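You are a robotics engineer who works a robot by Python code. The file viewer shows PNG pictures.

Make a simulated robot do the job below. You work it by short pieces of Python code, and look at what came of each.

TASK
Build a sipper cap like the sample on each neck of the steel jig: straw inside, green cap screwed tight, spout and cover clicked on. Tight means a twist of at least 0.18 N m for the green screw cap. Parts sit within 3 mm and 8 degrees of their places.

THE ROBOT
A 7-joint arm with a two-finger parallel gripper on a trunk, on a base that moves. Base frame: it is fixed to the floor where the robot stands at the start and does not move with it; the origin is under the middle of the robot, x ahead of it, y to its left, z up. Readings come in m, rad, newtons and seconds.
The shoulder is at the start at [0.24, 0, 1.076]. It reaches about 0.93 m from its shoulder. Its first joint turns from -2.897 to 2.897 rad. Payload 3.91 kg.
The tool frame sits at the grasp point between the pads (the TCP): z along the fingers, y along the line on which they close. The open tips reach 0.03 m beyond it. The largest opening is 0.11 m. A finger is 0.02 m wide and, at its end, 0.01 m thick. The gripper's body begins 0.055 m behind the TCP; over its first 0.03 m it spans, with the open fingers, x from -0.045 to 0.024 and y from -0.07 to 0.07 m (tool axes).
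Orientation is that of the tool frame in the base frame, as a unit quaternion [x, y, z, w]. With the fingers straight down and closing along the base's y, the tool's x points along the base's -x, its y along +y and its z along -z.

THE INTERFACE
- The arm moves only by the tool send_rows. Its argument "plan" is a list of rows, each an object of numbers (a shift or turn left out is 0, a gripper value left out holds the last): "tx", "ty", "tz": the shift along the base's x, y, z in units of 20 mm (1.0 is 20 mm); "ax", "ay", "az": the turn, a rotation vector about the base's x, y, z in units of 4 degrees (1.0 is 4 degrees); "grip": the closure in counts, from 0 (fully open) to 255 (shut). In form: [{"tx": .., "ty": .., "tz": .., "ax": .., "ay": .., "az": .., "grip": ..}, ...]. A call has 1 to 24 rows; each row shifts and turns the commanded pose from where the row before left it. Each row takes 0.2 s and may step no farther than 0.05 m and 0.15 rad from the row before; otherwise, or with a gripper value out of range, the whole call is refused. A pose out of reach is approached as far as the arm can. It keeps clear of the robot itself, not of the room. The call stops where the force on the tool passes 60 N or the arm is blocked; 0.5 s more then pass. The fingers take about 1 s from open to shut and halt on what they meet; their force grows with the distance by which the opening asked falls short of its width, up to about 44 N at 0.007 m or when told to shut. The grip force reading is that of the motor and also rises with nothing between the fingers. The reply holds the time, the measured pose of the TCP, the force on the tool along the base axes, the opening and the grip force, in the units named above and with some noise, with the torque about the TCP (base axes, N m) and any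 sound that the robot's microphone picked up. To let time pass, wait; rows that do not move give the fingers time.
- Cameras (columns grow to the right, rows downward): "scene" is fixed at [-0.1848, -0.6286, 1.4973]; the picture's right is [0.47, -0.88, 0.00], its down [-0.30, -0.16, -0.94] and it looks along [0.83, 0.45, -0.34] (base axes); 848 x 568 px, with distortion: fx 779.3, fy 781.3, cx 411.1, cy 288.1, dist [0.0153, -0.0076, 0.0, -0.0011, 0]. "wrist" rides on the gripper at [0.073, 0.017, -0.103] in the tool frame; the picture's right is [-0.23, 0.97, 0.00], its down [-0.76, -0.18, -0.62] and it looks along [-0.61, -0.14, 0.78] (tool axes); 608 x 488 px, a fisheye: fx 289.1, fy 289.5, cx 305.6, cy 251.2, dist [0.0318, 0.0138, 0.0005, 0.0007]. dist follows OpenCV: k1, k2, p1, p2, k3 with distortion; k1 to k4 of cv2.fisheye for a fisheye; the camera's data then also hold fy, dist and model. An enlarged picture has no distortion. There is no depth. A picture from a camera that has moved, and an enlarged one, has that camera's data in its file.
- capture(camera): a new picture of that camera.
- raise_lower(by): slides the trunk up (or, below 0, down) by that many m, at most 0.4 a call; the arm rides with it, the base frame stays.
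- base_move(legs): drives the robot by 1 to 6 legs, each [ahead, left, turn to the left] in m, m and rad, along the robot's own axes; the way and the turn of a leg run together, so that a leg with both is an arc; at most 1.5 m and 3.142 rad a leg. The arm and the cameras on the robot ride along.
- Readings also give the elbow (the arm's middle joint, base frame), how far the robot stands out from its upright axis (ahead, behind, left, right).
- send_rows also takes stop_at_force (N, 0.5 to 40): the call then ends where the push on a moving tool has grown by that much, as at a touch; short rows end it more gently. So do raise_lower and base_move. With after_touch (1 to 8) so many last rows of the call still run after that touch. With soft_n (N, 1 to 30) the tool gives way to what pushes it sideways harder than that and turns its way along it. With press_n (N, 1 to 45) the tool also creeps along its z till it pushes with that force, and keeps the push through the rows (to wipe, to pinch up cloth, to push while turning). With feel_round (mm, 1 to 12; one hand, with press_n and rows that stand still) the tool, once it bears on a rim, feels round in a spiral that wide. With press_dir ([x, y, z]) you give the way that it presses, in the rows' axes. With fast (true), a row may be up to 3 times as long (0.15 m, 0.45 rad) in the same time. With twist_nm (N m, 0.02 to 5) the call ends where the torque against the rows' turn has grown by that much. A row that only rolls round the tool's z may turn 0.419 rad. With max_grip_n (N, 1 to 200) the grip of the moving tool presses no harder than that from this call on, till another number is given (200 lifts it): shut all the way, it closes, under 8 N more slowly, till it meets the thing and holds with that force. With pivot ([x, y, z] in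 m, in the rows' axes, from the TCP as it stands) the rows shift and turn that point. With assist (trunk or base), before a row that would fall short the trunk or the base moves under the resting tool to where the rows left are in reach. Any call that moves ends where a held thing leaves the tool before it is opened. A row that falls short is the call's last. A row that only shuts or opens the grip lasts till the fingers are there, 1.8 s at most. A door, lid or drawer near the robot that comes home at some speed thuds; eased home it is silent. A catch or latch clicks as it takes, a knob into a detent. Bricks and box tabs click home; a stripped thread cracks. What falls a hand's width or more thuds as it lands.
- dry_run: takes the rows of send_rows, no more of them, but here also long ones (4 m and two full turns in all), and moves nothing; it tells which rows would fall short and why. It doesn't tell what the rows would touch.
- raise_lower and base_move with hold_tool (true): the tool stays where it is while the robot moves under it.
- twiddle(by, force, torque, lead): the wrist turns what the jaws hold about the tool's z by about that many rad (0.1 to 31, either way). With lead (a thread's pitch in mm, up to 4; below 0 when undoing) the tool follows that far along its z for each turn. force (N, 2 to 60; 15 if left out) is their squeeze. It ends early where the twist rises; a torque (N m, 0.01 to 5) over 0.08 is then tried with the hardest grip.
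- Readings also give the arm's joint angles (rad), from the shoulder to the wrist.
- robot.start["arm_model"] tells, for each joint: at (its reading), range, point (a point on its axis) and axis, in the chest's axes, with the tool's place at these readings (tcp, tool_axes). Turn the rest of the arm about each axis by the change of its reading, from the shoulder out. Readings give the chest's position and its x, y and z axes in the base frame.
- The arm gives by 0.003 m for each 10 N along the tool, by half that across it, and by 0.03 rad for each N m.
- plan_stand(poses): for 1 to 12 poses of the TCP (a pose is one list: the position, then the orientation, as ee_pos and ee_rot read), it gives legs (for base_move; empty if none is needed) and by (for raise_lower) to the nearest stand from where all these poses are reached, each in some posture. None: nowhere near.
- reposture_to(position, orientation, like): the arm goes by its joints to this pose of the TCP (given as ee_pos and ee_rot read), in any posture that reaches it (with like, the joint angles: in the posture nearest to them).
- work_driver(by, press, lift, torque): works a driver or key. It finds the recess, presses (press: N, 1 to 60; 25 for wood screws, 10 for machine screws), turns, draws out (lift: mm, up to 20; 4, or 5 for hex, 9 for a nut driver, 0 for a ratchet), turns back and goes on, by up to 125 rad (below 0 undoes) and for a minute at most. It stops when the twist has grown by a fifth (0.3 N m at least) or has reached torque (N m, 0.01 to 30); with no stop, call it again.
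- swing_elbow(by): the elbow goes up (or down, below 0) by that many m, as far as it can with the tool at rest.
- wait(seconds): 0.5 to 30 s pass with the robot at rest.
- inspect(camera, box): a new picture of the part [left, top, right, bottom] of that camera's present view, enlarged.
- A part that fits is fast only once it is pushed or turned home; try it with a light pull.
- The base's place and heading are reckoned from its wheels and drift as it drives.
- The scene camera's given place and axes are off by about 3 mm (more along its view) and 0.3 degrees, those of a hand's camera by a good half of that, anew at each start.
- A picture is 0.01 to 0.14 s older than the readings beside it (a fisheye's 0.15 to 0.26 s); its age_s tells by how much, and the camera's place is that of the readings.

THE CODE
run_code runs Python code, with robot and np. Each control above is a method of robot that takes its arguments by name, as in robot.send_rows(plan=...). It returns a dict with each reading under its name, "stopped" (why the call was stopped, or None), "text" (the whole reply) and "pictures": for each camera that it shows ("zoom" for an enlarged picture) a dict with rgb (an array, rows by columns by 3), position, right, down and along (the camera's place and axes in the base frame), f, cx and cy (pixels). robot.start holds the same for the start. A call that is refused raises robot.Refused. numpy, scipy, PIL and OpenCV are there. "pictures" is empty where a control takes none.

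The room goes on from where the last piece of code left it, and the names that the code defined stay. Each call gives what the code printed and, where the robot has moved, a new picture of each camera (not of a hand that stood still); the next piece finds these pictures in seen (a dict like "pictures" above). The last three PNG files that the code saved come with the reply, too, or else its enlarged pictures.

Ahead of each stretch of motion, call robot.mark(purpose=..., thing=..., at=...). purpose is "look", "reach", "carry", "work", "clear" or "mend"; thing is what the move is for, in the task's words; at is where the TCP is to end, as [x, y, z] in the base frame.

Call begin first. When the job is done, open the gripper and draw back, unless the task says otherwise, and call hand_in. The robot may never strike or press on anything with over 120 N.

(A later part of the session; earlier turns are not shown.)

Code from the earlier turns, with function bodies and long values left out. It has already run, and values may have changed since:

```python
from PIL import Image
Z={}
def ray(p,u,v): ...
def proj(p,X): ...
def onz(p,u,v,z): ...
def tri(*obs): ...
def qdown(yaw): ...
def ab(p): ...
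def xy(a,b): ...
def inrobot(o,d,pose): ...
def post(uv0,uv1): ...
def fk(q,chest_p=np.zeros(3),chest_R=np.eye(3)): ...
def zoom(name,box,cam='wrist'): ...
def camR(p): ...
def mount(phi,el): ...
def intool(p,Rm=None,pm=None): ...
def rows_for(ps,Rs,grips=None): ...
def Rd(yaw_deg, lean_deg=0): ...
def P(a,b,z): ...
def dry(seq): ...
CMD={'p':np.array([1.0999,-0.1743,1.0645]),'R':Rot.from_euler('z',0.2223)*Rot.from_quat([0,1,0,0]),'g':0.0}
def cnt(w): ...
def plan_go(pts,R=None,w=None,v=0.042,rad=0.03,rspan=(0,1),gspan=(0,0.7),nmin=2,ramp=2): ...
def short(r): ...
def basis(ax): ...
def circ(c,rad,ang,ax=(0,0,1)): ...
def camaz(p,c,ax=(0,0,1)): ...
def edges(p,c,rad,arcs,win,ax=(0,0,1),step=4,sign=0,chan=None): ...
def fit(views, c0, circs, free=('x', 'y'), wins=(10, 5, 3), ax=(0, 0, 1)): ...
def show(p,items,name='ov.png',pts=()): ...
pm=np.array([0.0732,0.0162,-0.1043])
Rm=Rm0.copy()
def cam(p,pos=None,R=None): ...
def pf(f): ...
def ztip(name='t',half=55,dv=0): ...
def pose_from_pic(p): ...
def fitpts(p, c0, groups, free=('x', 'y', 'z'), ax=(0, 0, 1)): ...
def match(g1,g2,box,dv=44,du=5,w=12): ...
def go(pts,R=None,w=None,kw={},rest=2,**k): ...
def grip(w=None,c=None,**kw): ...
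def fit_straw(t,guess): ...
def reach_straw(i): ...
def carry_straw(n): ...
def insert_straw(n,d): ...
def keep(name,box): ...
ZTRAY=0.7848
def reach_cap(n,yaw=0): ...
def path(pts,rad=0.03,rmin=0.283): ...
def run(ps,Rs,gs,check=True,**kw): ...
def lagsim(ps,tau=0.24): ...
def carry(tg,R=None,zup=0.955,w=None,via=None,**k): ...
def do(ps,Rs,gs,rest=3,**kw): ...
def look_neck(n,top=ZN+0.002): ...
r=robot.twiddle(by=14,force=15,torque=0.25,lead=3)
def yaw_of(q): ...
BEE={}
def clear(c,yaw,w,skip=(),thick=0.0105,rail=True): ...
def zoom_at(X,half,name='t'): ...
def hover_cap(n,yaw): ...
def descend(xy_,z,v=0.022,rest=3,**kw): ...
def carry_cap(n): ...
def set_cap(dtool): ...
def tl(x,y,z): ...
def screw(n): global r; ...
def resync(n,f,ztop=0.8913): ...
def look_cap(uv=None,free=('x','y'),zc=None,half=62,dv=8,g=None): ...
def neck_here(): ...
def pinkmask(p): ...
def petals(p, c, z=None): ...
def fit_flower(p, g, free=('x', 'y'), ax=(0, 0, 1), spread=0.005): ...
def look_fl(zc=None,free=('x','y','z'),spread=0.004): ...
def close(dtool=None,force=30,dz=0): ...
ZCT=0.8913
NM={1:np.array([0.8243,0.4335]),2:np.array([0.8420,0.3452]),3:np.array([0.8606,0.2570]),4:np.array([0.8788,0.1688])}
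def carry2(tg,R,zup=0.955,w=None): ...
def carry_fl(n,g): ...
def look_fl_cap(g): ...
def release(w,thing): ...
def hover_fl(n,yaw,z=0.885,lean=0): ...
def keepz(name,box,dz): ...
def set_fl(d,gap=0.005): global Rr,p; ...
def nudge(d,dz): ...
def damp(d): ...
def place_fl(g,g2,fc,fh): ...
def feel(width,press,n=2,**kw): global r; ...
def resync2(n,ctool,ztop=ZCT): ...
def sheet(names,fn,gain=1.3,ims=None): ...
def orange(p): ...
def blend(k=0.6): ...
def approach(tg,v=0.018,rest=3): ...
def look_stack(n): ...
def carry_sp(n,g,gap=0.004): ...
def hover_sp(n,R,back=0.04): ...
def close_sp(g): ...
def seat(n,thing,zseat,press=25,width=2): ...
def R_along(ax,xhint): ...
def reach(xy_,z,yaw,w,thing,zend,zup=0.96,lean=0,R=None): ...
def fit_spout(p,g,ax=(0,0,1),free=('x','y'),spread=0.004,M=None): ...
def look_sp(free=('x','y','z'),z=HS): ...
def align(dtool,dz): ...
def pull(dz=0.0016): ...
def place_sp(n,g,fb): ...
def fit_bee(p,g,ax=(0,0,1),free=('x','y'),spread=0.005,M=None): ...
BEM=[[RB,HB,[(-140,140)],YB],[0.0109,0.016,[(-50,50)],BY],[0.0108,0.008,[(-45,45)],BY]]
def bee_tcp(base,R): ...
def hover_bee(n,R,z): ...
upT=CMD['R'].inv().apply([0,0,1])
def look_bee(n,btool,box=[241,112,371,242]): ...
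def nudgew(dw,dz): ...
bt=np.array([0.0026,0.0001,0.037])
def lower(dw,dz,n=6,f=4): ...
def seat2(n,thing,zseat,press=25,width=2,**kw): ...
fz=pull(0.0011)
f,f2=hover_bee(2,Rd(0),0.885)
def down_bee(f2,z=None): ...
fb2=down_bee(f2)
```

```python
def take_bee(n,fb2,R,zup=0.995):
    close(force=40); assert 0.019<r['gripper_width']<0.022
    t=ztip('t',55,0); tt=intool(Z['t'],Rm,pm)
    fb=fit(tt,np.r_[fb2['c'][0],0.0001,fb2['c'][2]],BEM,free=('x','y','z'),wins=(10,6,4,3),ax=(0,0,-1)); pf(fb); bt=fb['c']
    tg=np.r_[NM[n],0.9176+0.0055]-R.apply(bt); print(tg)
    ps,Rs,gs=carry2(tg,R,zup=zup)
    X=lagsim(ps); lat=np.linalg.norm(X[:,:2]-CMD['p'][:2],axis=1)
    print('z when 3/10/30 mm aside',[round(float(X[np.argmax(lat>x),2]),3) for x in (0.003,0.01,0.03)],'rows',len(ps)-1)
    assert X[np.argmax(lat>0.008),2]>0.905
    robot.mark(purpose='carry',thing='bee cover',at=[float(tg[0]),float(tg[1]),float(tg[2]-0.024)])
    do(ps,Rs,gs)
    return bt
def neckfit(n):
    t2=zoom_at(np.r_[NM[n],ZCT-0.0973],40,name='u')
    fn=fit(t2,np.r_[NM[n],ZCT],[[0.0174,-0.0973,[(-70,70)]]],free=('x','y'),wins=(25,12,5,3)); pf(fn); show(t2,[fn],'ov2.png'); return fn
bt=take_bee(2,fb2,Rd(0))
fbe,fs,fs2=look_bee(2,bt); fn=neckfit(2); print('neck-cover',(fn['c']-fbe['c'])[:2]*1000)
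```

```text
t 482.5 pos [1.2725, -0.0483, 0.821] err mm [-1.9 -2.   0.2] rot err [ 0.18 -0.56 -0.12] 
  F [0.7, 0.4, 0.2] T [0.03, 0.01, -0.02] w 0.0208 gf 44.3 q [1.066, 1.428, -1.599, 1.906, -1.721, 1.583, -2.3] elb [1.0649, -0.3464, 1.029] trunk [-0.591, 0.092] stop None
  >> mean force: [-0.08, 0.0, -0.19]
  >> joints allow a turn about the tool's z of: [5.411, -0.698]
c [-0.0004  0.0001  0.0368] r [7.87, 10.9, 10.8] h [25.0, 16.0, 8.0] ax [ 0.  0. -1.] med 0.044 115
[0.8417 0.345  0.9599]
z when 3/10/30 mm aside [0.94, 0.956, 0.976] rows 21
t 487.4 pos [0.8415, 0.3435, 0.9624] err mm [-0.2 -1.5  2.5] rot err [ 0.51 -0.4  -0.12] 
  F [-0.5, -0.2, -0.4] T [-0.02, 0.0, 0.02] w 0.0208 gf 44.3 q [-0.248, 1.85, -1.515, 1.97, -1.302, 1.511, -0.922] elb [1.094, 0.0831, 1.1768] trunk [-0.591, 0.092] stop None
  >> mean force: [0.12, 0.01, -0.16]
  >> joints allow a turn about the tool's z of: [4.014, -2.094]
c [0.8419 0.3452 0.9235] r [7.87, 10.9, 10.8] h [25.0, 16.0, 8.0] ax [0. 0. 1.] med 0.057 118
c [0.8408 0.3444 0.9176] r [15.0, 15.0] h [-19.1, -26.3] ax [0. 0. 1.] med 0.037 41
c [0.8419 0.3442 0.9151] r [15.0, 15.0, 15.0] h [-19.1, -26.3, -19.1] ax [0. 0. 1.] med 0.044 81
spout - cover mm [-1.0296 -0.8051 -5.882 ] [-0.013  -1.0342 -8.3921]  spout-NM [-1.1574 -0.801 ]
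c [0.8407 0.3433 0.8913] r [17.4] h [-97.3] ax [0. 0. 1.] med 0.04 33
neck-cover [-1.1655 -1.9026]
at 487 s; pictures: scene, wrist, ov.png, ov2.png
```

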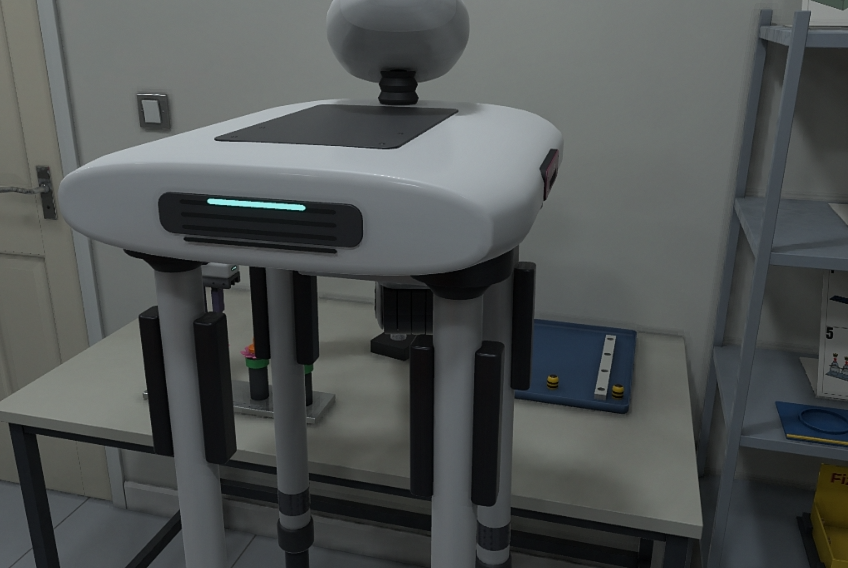

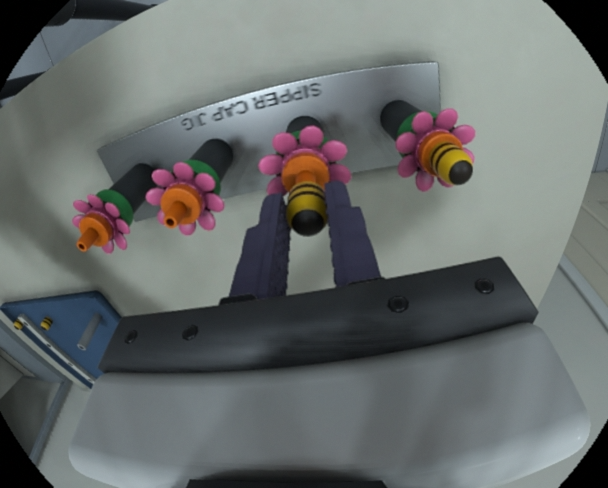

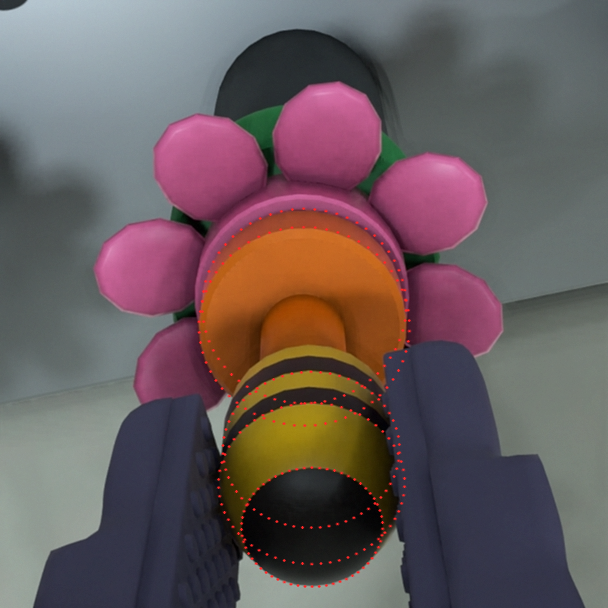

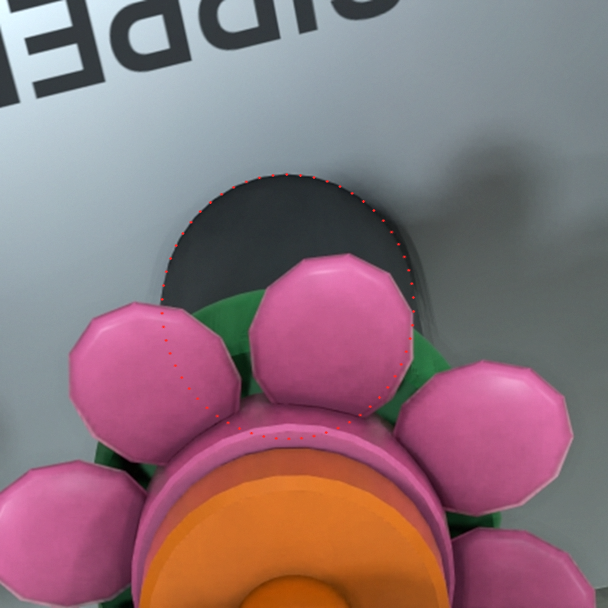

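```python
dw=np.array([0.0001,-0.0008,0])+blend(0.2)*[1,1,0]
lower(dw,-0.021,n=7)
print(CMD['p'])
fbe,fs,fs2=look_bee(2,bt)
```

```text
t 489.4 pos [0.8408, 0.3424, 0.9399] err mm [-1.  -1.8  1. ] rot err [ 0.51 -0.4  -0.12] 
  F [-0.3, 0.6, 0.2] T [0.03, 0.01, 0.0] w 0.0208 gf 44.0 q [-0.25, 1.826, -1.555, 1.988, -1.34, 1.482, -0.908] elb [1.0962, 0.0883, 1.168] trunk [-0.591, 0.092] stop None
  >> mean force: [0.27, 0.03, 0.21]
  >> joints allow a turn about the tool's z of: [4.014, -2.094]
[0.8418 0.3442 0.9389]
c [0.842  0.3444 0.9025] r [7.87, 10.9, 10.8] h [25.0, 16.0, 8.0] ax [0. 0. 1.] med 0.056 118
c [0.8399 0.3447 0.9176] r [15.0, 15.0] h [-19.1, -26.3] ax [0. 0. 1.] med 0.126 46
c [0.8392 0.3447 0.9192] r [15.0, 15.0, 15.0] h [-19.1, -26.3, -19.1] ax [0. 0. 1.] med 0.101 65
spout - cover mm [-2.0802  0.2281 15.1311] [-2.7723  0.2074 16.768 ]  spout-NM [-2.0903 -0.5222]
at 489 s; pictures: scene, wrist, ov.png
```

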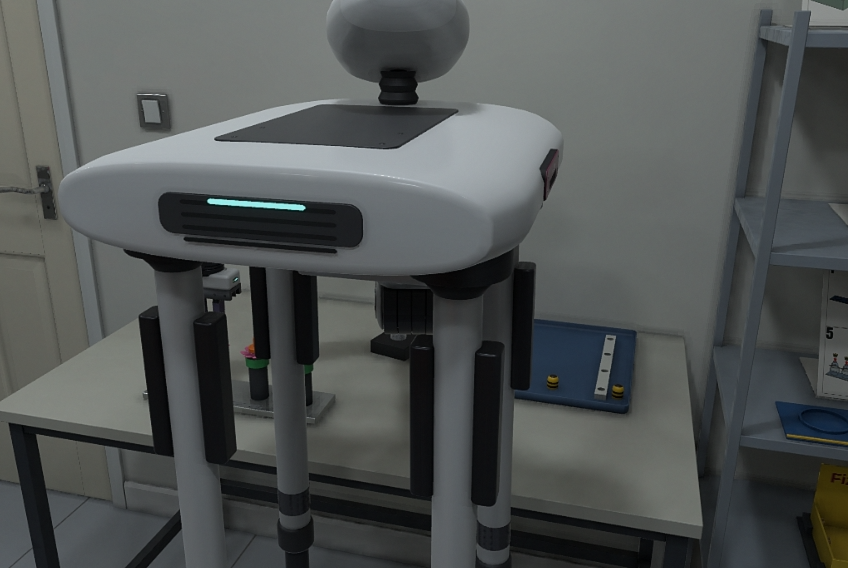

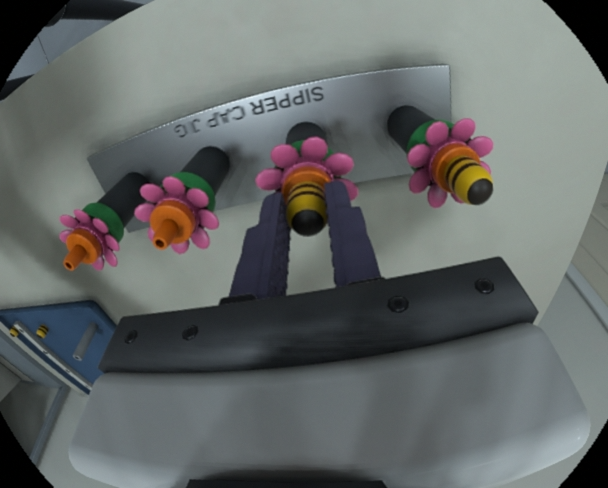

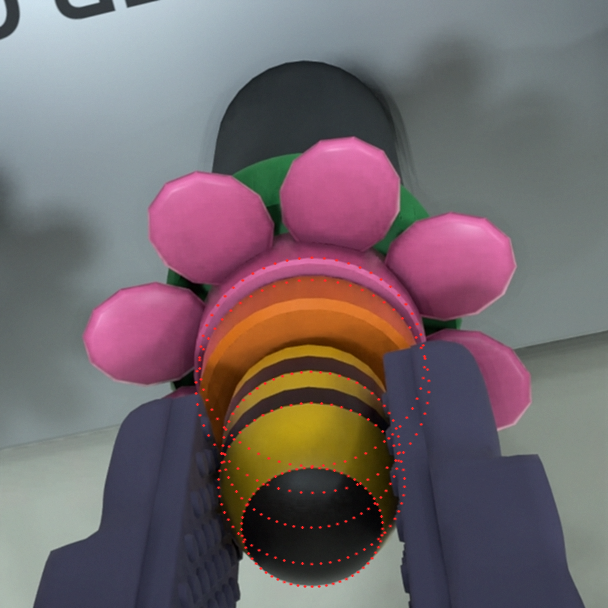

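```python
sn=seat2(2,'bee cover',0.936,press=22)
print(r['wrist_force'])
if sn:
    dz=0.0012+max(0,r['wrist_force'][2])*0.0003
    fz=pull(dz); print('pull',dz,fz)
t=cam(zoom('t',[241,112,371,242]))
fbe=fit(t,CMD['p']+CMD['R'].apply(bt),BEM,free=('x','y','z'),wins=(8,4,3)); pf(fbe); print(CMD['R'].inv().apply(fbe['c']-CMD['p']))
Image.fromarray(np.clip(Z['t']['rgb']*1.3,0,255).astype(np.uint8)).save('z.png')
```

```text
t 491.2 pos [0.8403, 0.3443, 0.9357] err mm [-1.5  0.1 -3.2] rot err [ 0.32 -0.77 -0.23] 
  F [0.3, 0.0, -0.2] T [0.0, 0.03, -0.02] w 0.0208 gf 43.7 q [-0.255, 1.826, -1.562, 1.988, -1.347, 1.482, -0.904] elb [1.0947, 0.0878, 1.1672] trunk [-0.592, 0.09] stop stopped in row 2: it sank and bears again, or is held from two sides; the commanded pose is now the measured one
  >> mean force: [0.62, 0.63, 7.85]
  >> joints allow a turn about the tool's z of: [4.014, -2.094]
  >> the tool went since the first touch: [-0.0001, 0.0004, -0.0008]
  >> heard: snap
  >> stopped in row 2: it sank and bears again, or is held from two sides; the commanded pose is now the measured one
sank 4.2 snapped True
[0.3, 0.0, -0.2]
t 492.4 pos [0.8403, 0.3443, 0.9357] err mm [-1.5  0.1 -1.2] rot err [ 0.32 -0.77 -0.23] 
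  F [0.0, 0.2, -2.8] T [-0.02, 0.02, -0.02] w 0.0208 gf 44.1 q [-0.255, 1.826, -1.562, 1.988, -1.346, 1.482, -0.904] elb [1.0947, 0.0878, 1.1672] trunk [-0.592, 0.09] stop None
  >> mean force: [-0.27, -0.4, -2.99]
  >> joints allow a turn about the tool's z of: [4.014, -2.094]
pull 0.0012 -2.99
c [0.8421 0.3445 0.9005] r [7.87, 10.9, 10.8] h [25.0, 16.0, 8.0] ax [0. 0. 1.] med 0.057 118
[-0.0003  0.0002  0.0364]
at 492 s; pictures: scene, wrist, z.png
```

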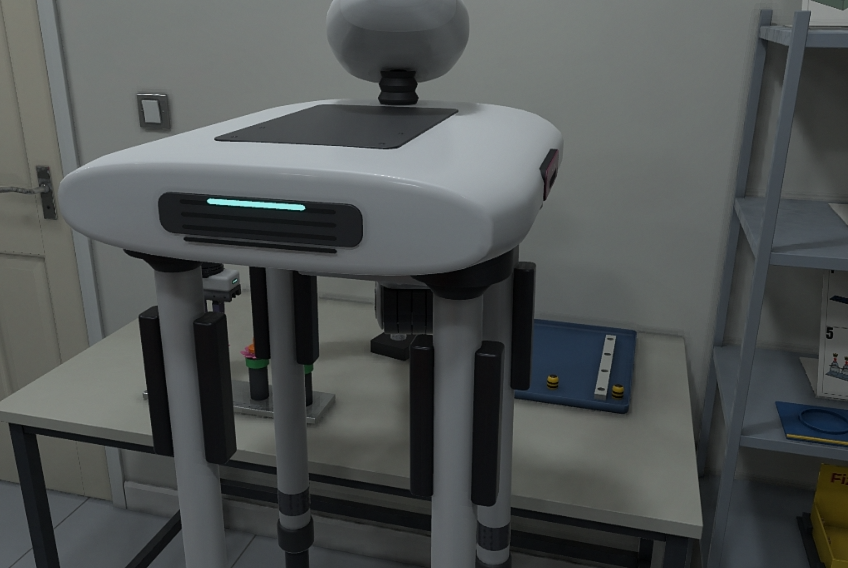

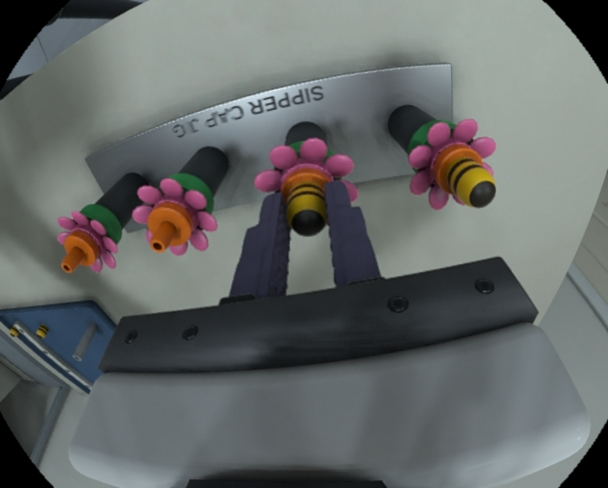

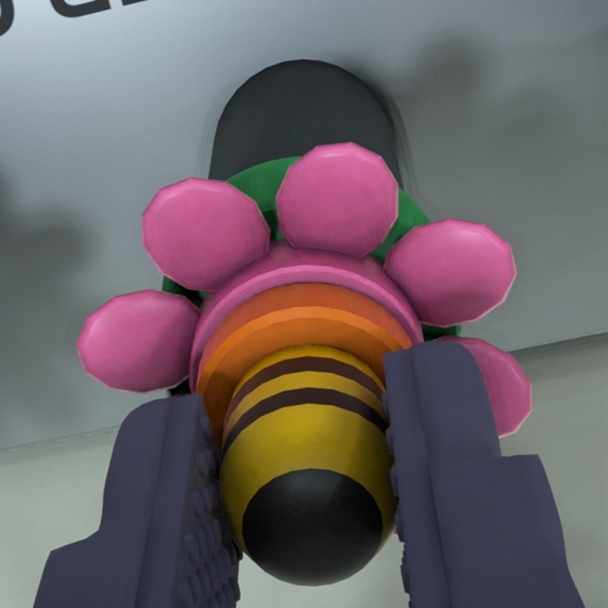

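```python
bt2=CMD['R'].inv().apply(fbe['c']-CMD['p'])
resync2(2,bt2+[0,0,0.008]); CMD['p']=CMD['p']+[0,0,0.001]
release(0.034,'bee cover')
f,f2=hover_bee(1,Rd(-20),0.875)
```

```text
tilt [ 0.3391 -0.8254 -0.1863]
[0.8411 0.3447 0.9357]
t 493.4 pos [0.8401, 0.3432, 0.9392] err mm [-1.  -1.5  2.5] rot err [-0.02  0.05 -0.05] 
  F [0.0, 0.5, 0.1] T [0.05, 0.02, -0.03] w 0.0337 gf 0.1 q [-0.255, 1.827, -1.56, 1.986, -1.344, 1.484, -0.904] elb [1.0947, 0.0878, 1.1672] trunk [-0.592, 0.09] stop None
  >> mean force: [-0.06, 0.03, -1.09]
  >> joints allow a turn about the tool's z of: [4.014, -2.094]
z when 3/10/30 mm aside [0.958, 0.967, 0.979] rows 19
t 497.9 pos [1.1799, -0.2208, 0.8753] err mm [ 2.1 -0.2  0.3] rot err [0.12 0.11 0.03] 
  F [-0.5, -1.0, 0.1] T [0.02, 0.03, -0.01] w 0.0337 gf 0.0 q [1.618, 1.518, -1.538, 2.18, -1.592, 1.628, -2.229] elb [0.903, -0.4529, 1.0598] trunk [-0.592, 0.09] stop None
  >> mean force: [-0.28, -0.29, -0.13]
  >> joints allow a turn about the tool's z of: [5.236, -0.698]
c [ 1.1761 -0.2213  0.7848] r [7.87, 10.9, 10.8] h [25.0, 16.0, 8.0] ax [0. 0. 1.] med 0.022 118
[-1.705  -0.7403]
c [ 1.1762 -0.2214  0.7846] r [7.87, 10.9, 10.8] h [25.0, 16.0, 8.0] ax [0. 0. 1.] med 0.022 118
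at 498 s; pictures: scene, wrist, ov2.png
```

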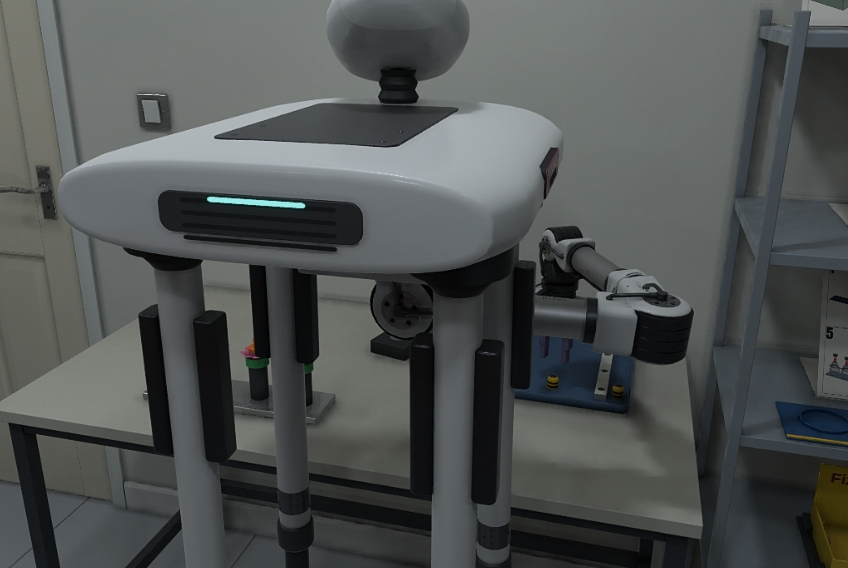

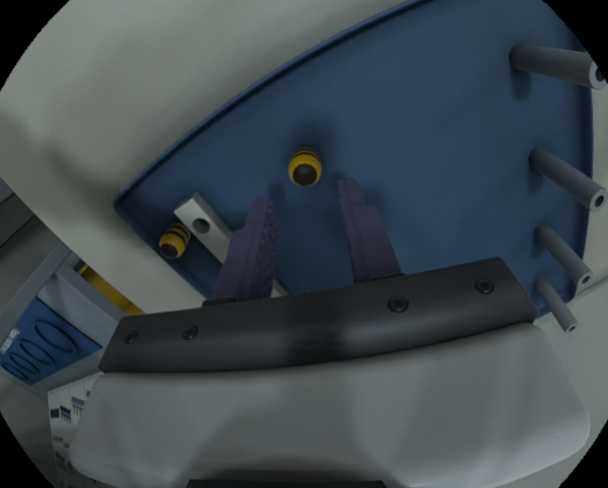

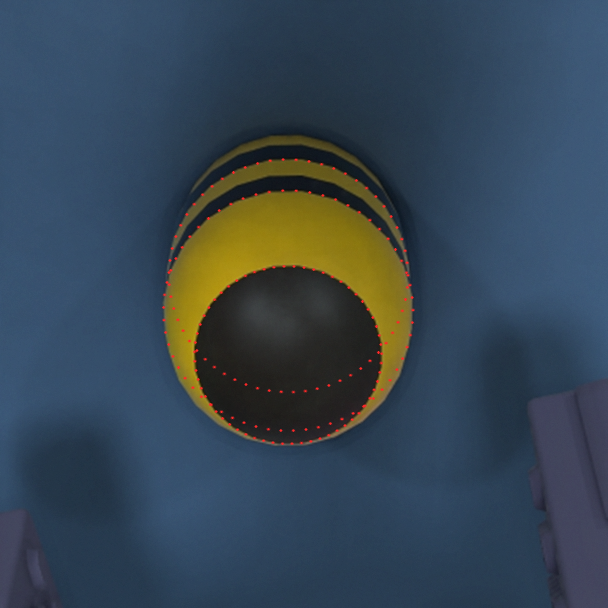

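```python
t3=zoom_at(np.r_[BEE[3],ZTRAY+0.01],62,name='b3'); B3=t3
fb3_=fit_bee(t3,np.r_[BEE[3],ZTRAY]); pf(fb3_); show(t3,[fb3_],'ov3.png')
fb2=down_bee(f2)
```

```text
c [ 1.1952 -0.3451  0.7848] r [7.87, 10.9, 10.8] h [25.0, 16.0, 8.0] ax [0. 0. 1.] med 0.037 110
[ 1.1769 -0.2209  0.8209]
t 499.6 pos [1.1783, -0.2205, 0.8224] err mm [1.4 0.4 1.5] rot err [0.12 0.11 0.03] 
  F [0.1, -0.4, 0.2] T [0.01, 0.02, 0.01] w 0.0337 gf 0.0 q [1.625, 1.459, -1.653, 2.175, -1.705, 1.567, -2.234] elb [0.8996, -0.4497, 1.0316] trunk [-0.592, 0.09] stop None
  >> mean force: [-0.45, -0.13, 0.05]
  >> joints allow a turn about the tool's z of: [5.236, -0.698]
c [ 0.0003 -0.0007  0.0368] r [7.87, 10.9, 10.8] h [25.0, 16.0, 8.0] ax [ 0.  0. -1.] med 0.025 112
at 500 s; pictures: scene, wrist, ov3.png, ov2.png
```

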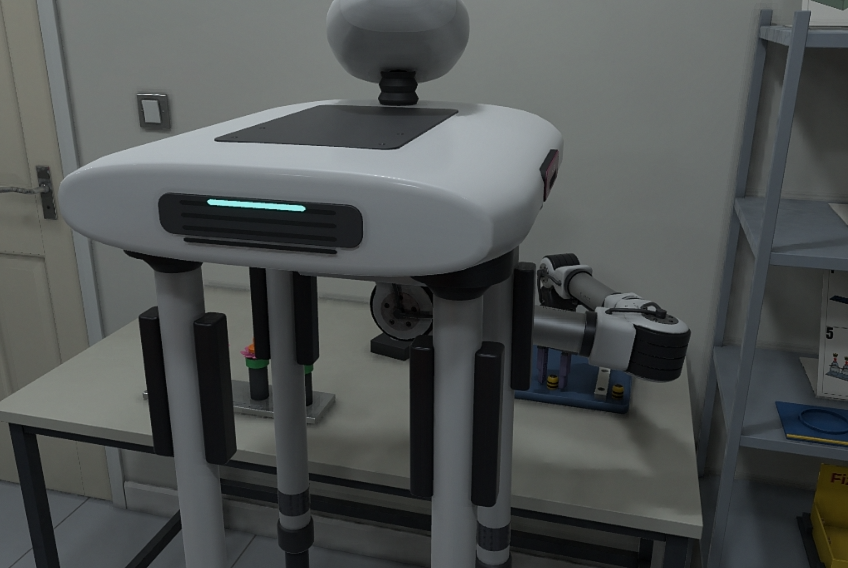

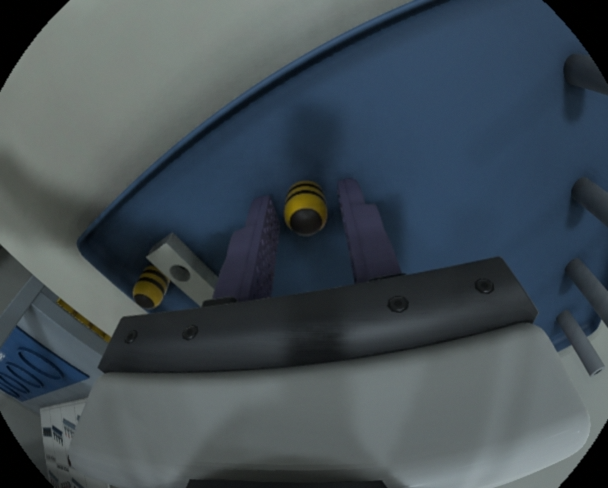

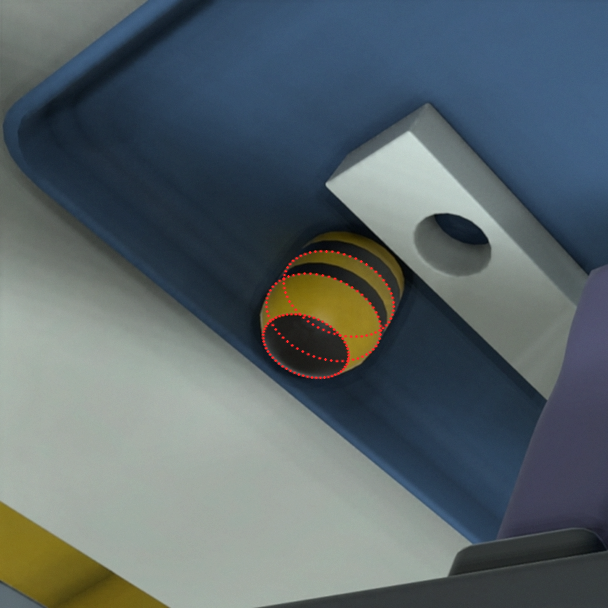

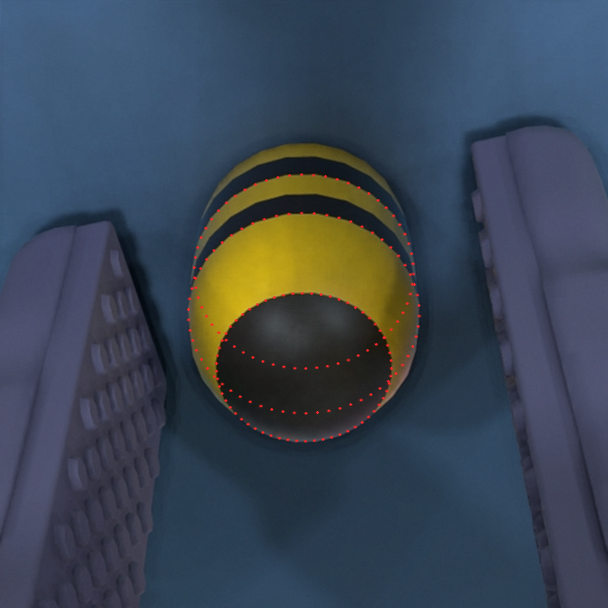

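```python
B3b=zoom_at(np.r_[BEE[3],ZTRAY+0.01],62,name='b3'); fb3b=fit_bee(B3b,np.r_[BEE[3],ZTRAY]); pf(fb3b); show(B3b,[fb3b],'ov3.png')
bt=take_bee(3,fb2,Rd(0))
fbe,fs,fs2=look_bee(3,bt); fn=neckfit(3); print('neck-cover',(fn['c']-fbe['c'])[:2]*1000)
```

```text
c [ 1.1951 -0.3448  0.7848] r [7.87, 10.9, 10.8] h [25.0, 16.0, 8.0] ax [0. 0. 1.] med 0.051 104
t 500.6 pos [1.1783, -0.2205, 0.8224] err mm [1.4 0.4 1.5] rot err [0.12 0.11 0.03] 
  F [-0.3, -0.2, -0.4] T [0.03, 0.01, 0.0] w 0.0207 gf 44.2 q [1.625, 1.459, -1.653, 2.175, -1.705, 1.567, -2.234] elb [0.8996, -0.4497, 1.0316] trunk [-0.592, 0.09] stop None
  >> mean force: [0.07, -0.43, 0.07]
  >> joints allow a turn about the tool's z of: [5.236, -0.698]
c [0.0002 0.0001 0.0371] r [7.87, 10.9, 10.8] h [25.0, 16.0, 8.0] ax [ 0.  0. -1.] med 0.027 113
[0.8608 0.2569 0.9602]
z when 3/10/30 mm aside [0.94, 0.956, 0.975] rows 21
t 505.5 pos [0.8604, 0.2557, 0.9601] err mm [-0.4 -1.2 -0.1] rot err [0.11 0.01 0.22] 
  F [0.7, -0.7, -0.6] T [0.01, -0.01, 0.01] w 0.0207 gf 44.3 q [-0.016, 1.85, -1.438, 2.251, -1.272, 1.496, -0.869] elb [1.1275, 0.0129, 1.1819] trunk [-0.592, 0.09] stop None
  >> mean force: [0.15, 0.35, -0.22]
  >> joints allow a turn about the tool's z of: [4.014, -2.094]
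c [0.8605 0.257  0.9234] r [7.87, 10.9, 10.8] h [25.0, 16.0, 8.0] ax [0. 0. 1.] med 0.029 117
c [0.8598 0.2569 0.9176] r [15.0, 15.0] h [-19.1, -26.3] ax [0. 0. 1.] med 0.114 53
c [0.8605 0.257  0.916 ] r [15.0, 15.0, 15.0] h [-19.1, -26.3, -19.1] ax [0. 0. 1.] med 0.053 82
spout - cover mm [-0.7125 -0.0749 -5.7827] [-0.0186  0.0441 -7.3665]  spout-NM [-0.7785 -0.0698]
c [0.8601 0.2568 0.8913] r [17.4] h [-97.3] ax [0. 0. 1.] med 0.039 35
neck-cover [-0.4743 -0.1882]
at 506 s; pictures: scene, wrist, ov3.png, ov.png, ov2.png
```

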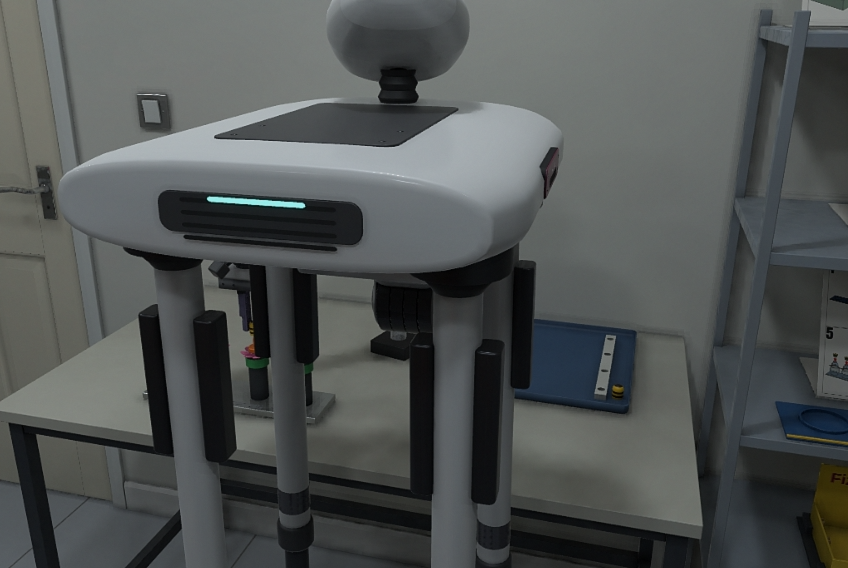

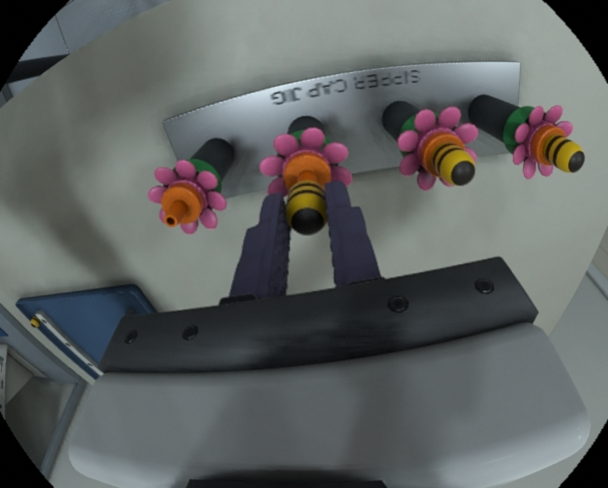

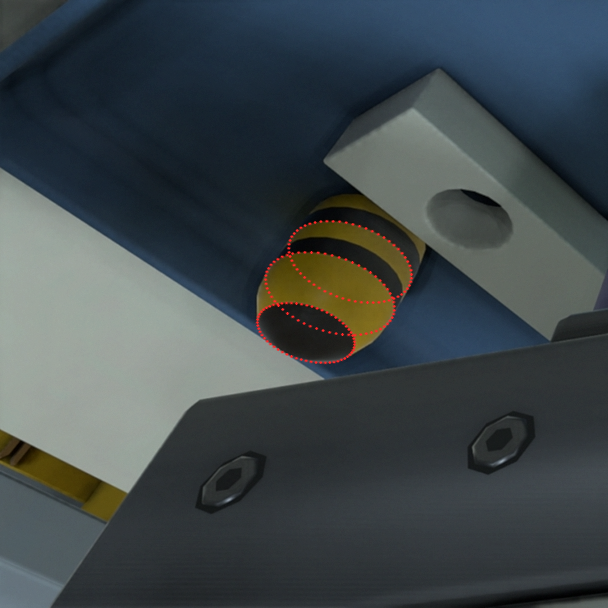

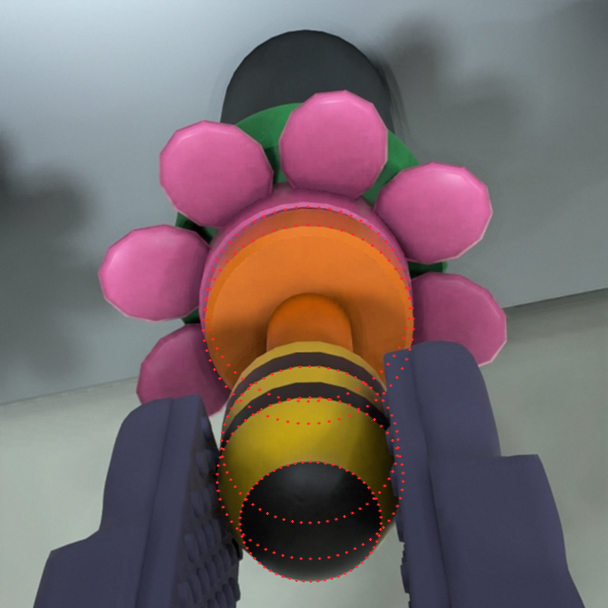

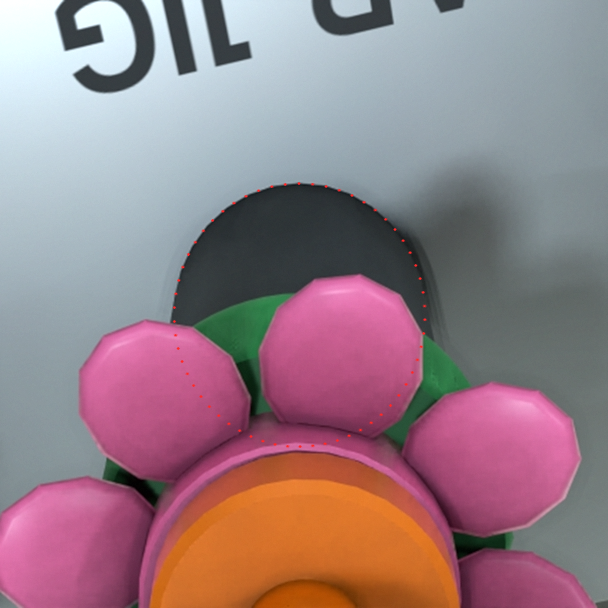

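```python
def check_bee(n,name=None):
    t=zoom_at(np.r_[NM[n],0.905],50,name='c')
    fb=fit_bee(t,np.r_[NM[n],0.8993],spread=0.004); fb=fit(t,fb['c'],BEM,free=('x','y','z'),wins=(4,3)); pf(fb)
    return t,fb
t_,fb_=check_bee(2); Image.fromarray(np.clip(t_['rgb']*1.3,0,255).astype(np.uint8)).save('c2.png')
lower([-0.0002,0.0],-0.0205,n=7)
print(CMD['p'])
if r['stopped'] is None and r['ee_pos'][2]<0.943:
    sn=seat2(3,'bee cover',0.936,press=22)
    if sn:
        dz=0.0012+max(0,r['wrist_force'][2])*0.0003
        fz=pull(dz); print('pull',dz,fz)
t=cam(zoom('t',[241,112,371,242]))
fbe=fit(t,CMD['p']+CMD['R'].apply(bt),BEM,free=('x','y','z'),wins=(8,4,3)); pf(fbe); print(CMD['R'].inv().apply(fbe['c']-CMD['p']))
Image.fromarray(np.clip(Z['t']['rgb']*1.3,0,255).astype(np.uint8)).save('z.png')
```

```text
c [0.8421 0.3448 0.8993] r [7.87, 10.9, 10.8] h [25.0, 16.0, 8.0] ax [0. 0. 1.] med 0.032 118
t 507.5 pos [0.8609, 0.2566, 0.9417] err mm [ 0.3 -0.3  2. ] rot err [0.11 0.01 0.22] 
  F [-0.2, -0.3, -0.9] T [-0.02, 0.02, 0.02] w 0.0207 gf 44.4 q [-0.024, 1.829, -1.487, 2.262, -1.319, 1.468, -0.859] elb [1.1317, 0.0153, 1.1754] trunk [-0.592, 0.09] stop None
  >> mean force: [0.26, -0.54, 0.22]
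  >> joints allow a turn about the tool's z of: [3.84, -2.094]
[0.8606 0.2569 0.9397]
t 509.5 pos [0.8605, 0.2545, 0.9368] err mm [-0.1 -2.4 -2.9] rot err [0.23 0.03 0.22] 
  F [-0.3, 0.0, 1.3] T [0.0, -0.01, 0.02] w 0.0207 gf 44.3 q [-0.026, 1.826, -1.496, 2.267, -1.33, 1.463, -0.855] elb [1.1286, 0.0164, 1.1723] trunk [-0.594, 0.088] stop stopped in row 2: it sank and bears again, or is held from two sides; the commanded pose is now the measured one
  >> mean force: [0.47, -1.14, 7.69]
  >> joints allow a turn about the tool's z of: [3.84, -2.094]
  >> the tool went since the first touch: [-0.0004, -0.0006, -0.0008]
  >> heard: snap
  >> stopped in row 2: it sank and bears again, or is held from two sides; the commanded pose is now the measured one
sank 4.9 snapped True
t 510.7 pos [0.8605, 0.2546, 0.9368] err mm [-0.1 -2.3 -1.6] rot err [0.11 0.01 0.22] 
  F [0.2, -0.1, -3.2] T [0.01, 0.02, 0.0] w 0.0207 gf 43.7 q [-0.026, 1.826, -1.496, 2.267, -1.328, 1.463, -0.855] elb [1.1286, 0.0164, 1.1723] trunk [-0.594, 0.088] stop None
  >> mean force: [-0.45, 0.15, -3.08]
  >> joints allow a turn about the tool's z of: [3.84, -2.094]
pull 0.0015899999999999998 -3.08
c [0.8604 0.257  0.9016] r [7.87, 10.9, 10.8] h [25.0, 16.0, 8.0] ax [0. 0. 1.] med 0.028 117
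[0.0002 0.0001 0.0368]
at 511 s; pictures: scene, wrist, c2.png, z.png
```

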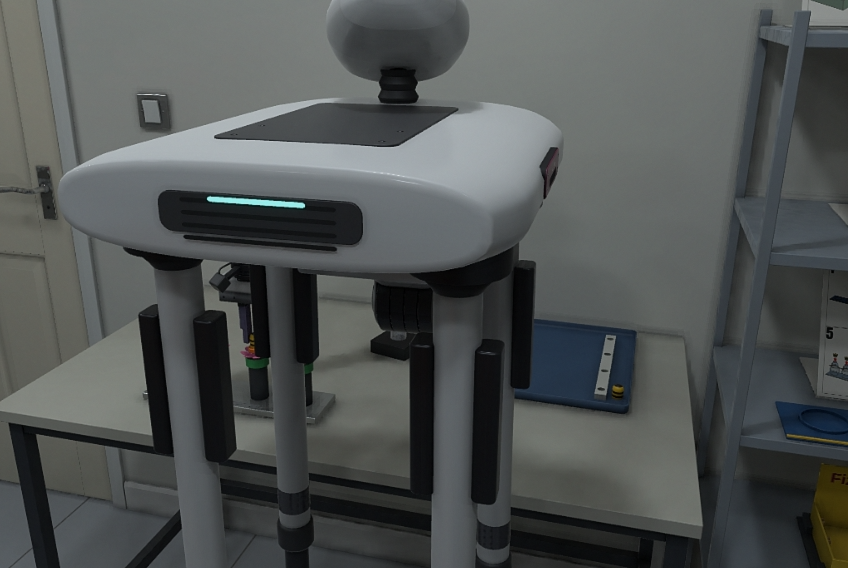

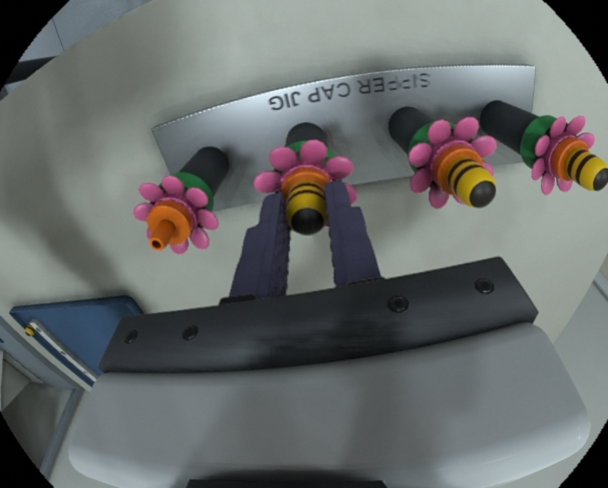

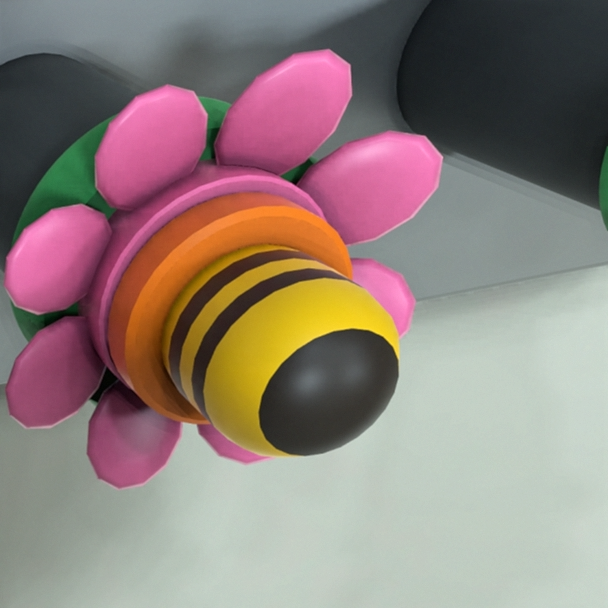

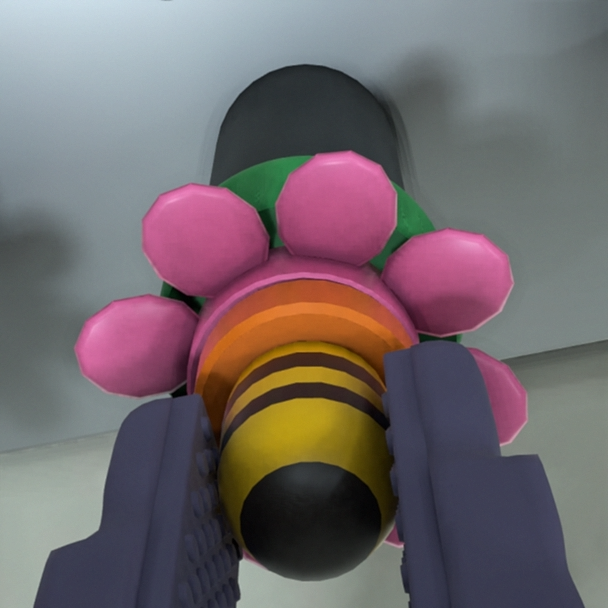

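```python
def tri2(pa,ua,pb,ub):
    A=np.zeros((3,3)); b=np.zeros(3)
    for p,u in ((pa,ua),(pb,ub)):
        o,d=ray(p,*u); d=d/np.linalg.norm(d); M=np.eye(3)-np.outer(d,d); A+=M; b+=M@o
    return np.linalg.solve(A,b)
def onz(p,u,z):
    o,d=ray(p,*u); return o+d*(z-o[2])/d[2]
c3=fb3_['c']; print('bee',ab(c3))
for ua,ub in (((326,184),(323,161)),((412,131),(413,108)),((428,103),(438,68))):
    X=tri2(B3,ua,B3b,ub); print(ab(X),ab(X)-ab(c3))
for u in ((326,184),(545,400)): print('rail edge',ab(onz(B3,u,0.7968))-ab(c3))
for u in ((30,180),(250,362),(460,535)): print('rim outer',[np.round(ab(onz(B3,u,z))-ab(c3),4) for z in (0.79,0.797)])
for u in ((30,170),(250,352),(490,535)): print('rim inner',[np.round(ab(onz(B3,u,z))-ab(c3),4) for z in (0.79,0.797)])
for yaw in (-90,-75):
    R=Rd(yaw); print(yaw,R.as_matrix().round(2), ab(R.apply([1,0,0]))-ab(np.zeros(3)))
```

```text
bee [0.3799 0.123  0.7848]
[0.3604 0.1446 0.7965] [-0.0195  0.0216  0.0117]
[0.3613 0.1667 0.797 ] [-0.0186  0.0436  0.0122]
[0.3612 0.1656 0.7849] [-0.0187  0.0426  0.0001]
rail edge [-0.0196  0.0218  0.012 ]
rail edge [0.0422 0.0186 0.012 ]
rim outer [array([-0.0501, -0.0307,  0.0052]), array([-0.0502, -0.0234,  0.0122])]
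rim outer [array([ 0.0024, -0.0331,  0.0052]), array([ 0.0004, -0.0257,  0.0122])]
rim outer [array([ 0.0671, -0.0358,  0.0052]), array([ 0.0626, -0.0284,  0.0122])]
rim inner [array([-0.0514, -0.0286,  0.0052]), array([-0.0515, -0.0214,  0.0122])]
rim inner [array([ 0.0006, -0.0307,  0.0052]), array([-0.0014, -0.0235,  0.0122])]
rim inner [array([ 0.0711, -0.0296,  0.0052]), array([ 0.0666, -0.0224,  0.0122])]
-90 [[-0.22  0.98  0.  ]
 [ 0.98  0.22  0.  ]
 [ 0.    0.   -1.  ]] [-0.  1.  0.]
-75 [[-0.47  0.88  0.  ]
 [ 0.88  0.47  0.  ]
 [ 0.    0.   -1.  ]] [-0.2588  0.9659  0.    ]
at 511 s; pictures: none, as the robot has not moved
```

```python
bt2=CMD['R'].inv().apply(fbe['c']-CMD['p'])
resync2(3,bt2+[0,0,0.008]); CMD['p']=CMD['p']+[0,0,0.001]
release(0.034,'bee cover')
BEE[3]=np.array([1.1968,-0.3442])
f,f2=hover_bee(3,Rd(-91),0.872)
```

```text
tilt [ 0.0809 -0.0344  0.2315]
[0.8608 0.2569 0.9361]
t 511.5 pos [0.8614, 0.2557, 0.9382] err mm [ 0.6 -1.2  1.1] rot err [ 0.03  0.05 -0.01] 
  F [0.4, -0.5, -0.6] T [0.05, -0.01, -0.03] w 0.0334 gf 0.1 q [-0.024, 1.827, -1.494, 2.265, -1.326, 1.464, -0.857] elb [1.1287, 0.0205, 1.1749] trunk [-0.594, 0.088] stop None
  >> mean force: [-0.03, 0.33, -1.32]
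  >> joints allow a turn about the tool's z of: [3.84, -2.094]
z when 3/10/30 mm aside [0.958, 0.967, 0.979] rows 19
t 516.0 pos [1.1946, -0.3439, 0.8724] err mm [-2.2  0.3  0.4] rot err [ 0.11 -0.23  0.02] 
  F [-0.3, -0.4, 0.1] T [0.01, 0.03, -0.03] w 0.0334 gf 0.1 q [1.754, 1.543, -1.546, 1.958, -1.588, 1.6, -1.349] elb [0.8522, -0.4625, 1.0684] trunk [-0.594, 0.088] stop None
  >> mean force: [0.23, 0.07, 0.13]
  >> joints allow a turn about the tool's z of: [4.363, -1.571]
c [ 1.1987 -0.3459  0.7848] r [7.87, 10.9, 10.8] h [25.0, 16.0, 8.0] ax [0. 0. 1.] med 0.022 118
[ 1.9339 -1.7252]
c [ 1.1987 -0.3458  0.7851] r [7.87, 10.9, 10.8] h [25.0, 16.0, 8.0] ax [0. 0. 1.] med 0.023 118
at 516 s; pictures: scene, wrist, ov2.png
```

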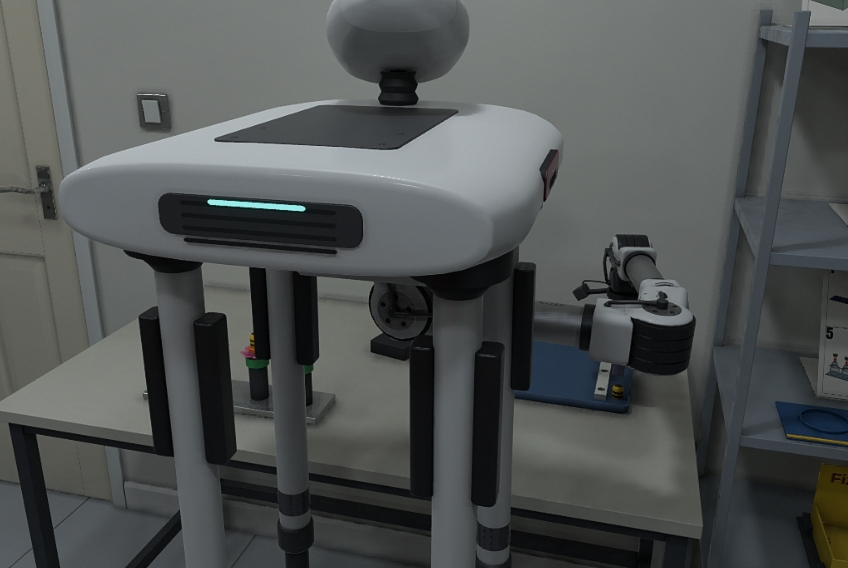

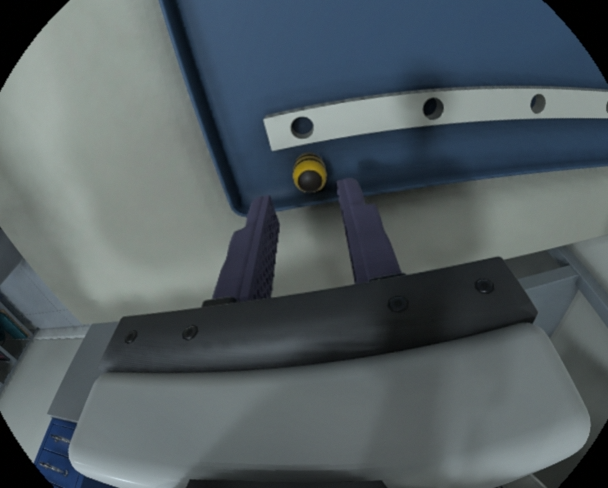

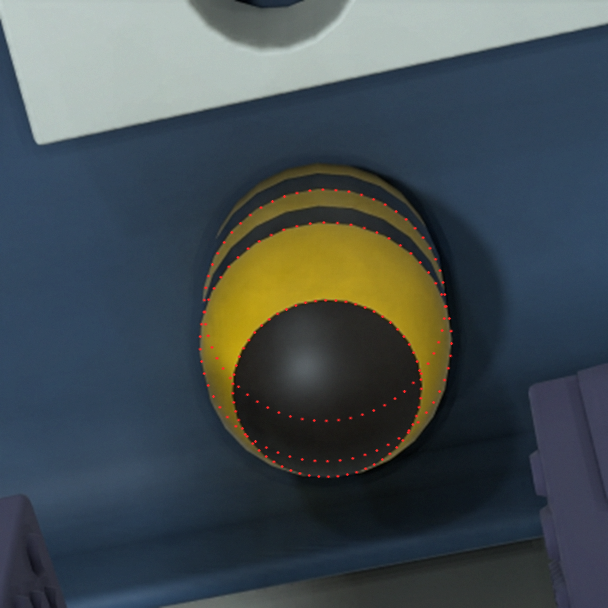

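```python
fb2=down_bee(f2)
```

```text
[ 1.1981 -0.3452  0.8211]
t 517.5 pos [1.199, -0.3469, 0.8228] err mm [ 0.9 -1.7  1.7] rot err [ 0.11 -0.23  0.02] 
  F [0.3, -0.2, 0.1] T [0.02, -0.02, 0.01] w 0.0334 gf 0.0 q [1.749, 1.464, -1.637, 1.936, -1.695, 1.543, -1.361] elb [0.8545, -0.4583, 1.0379] trunk [-0.594, 0.088] stop None
  >> mean force: [-0.04, 0.1, 0.35]
  >> joints allow a turn about the tool's z of: [4.363, -1.571]
c [-0.0003 -0.001   0.0369] r [7.87, 10.9, 10.8] h [25.0, 16.0, 8.0] ax [ 0.  0. -1.] med 0.027 116
at 518 s; pictures: scene, wrist, ov2.png
```

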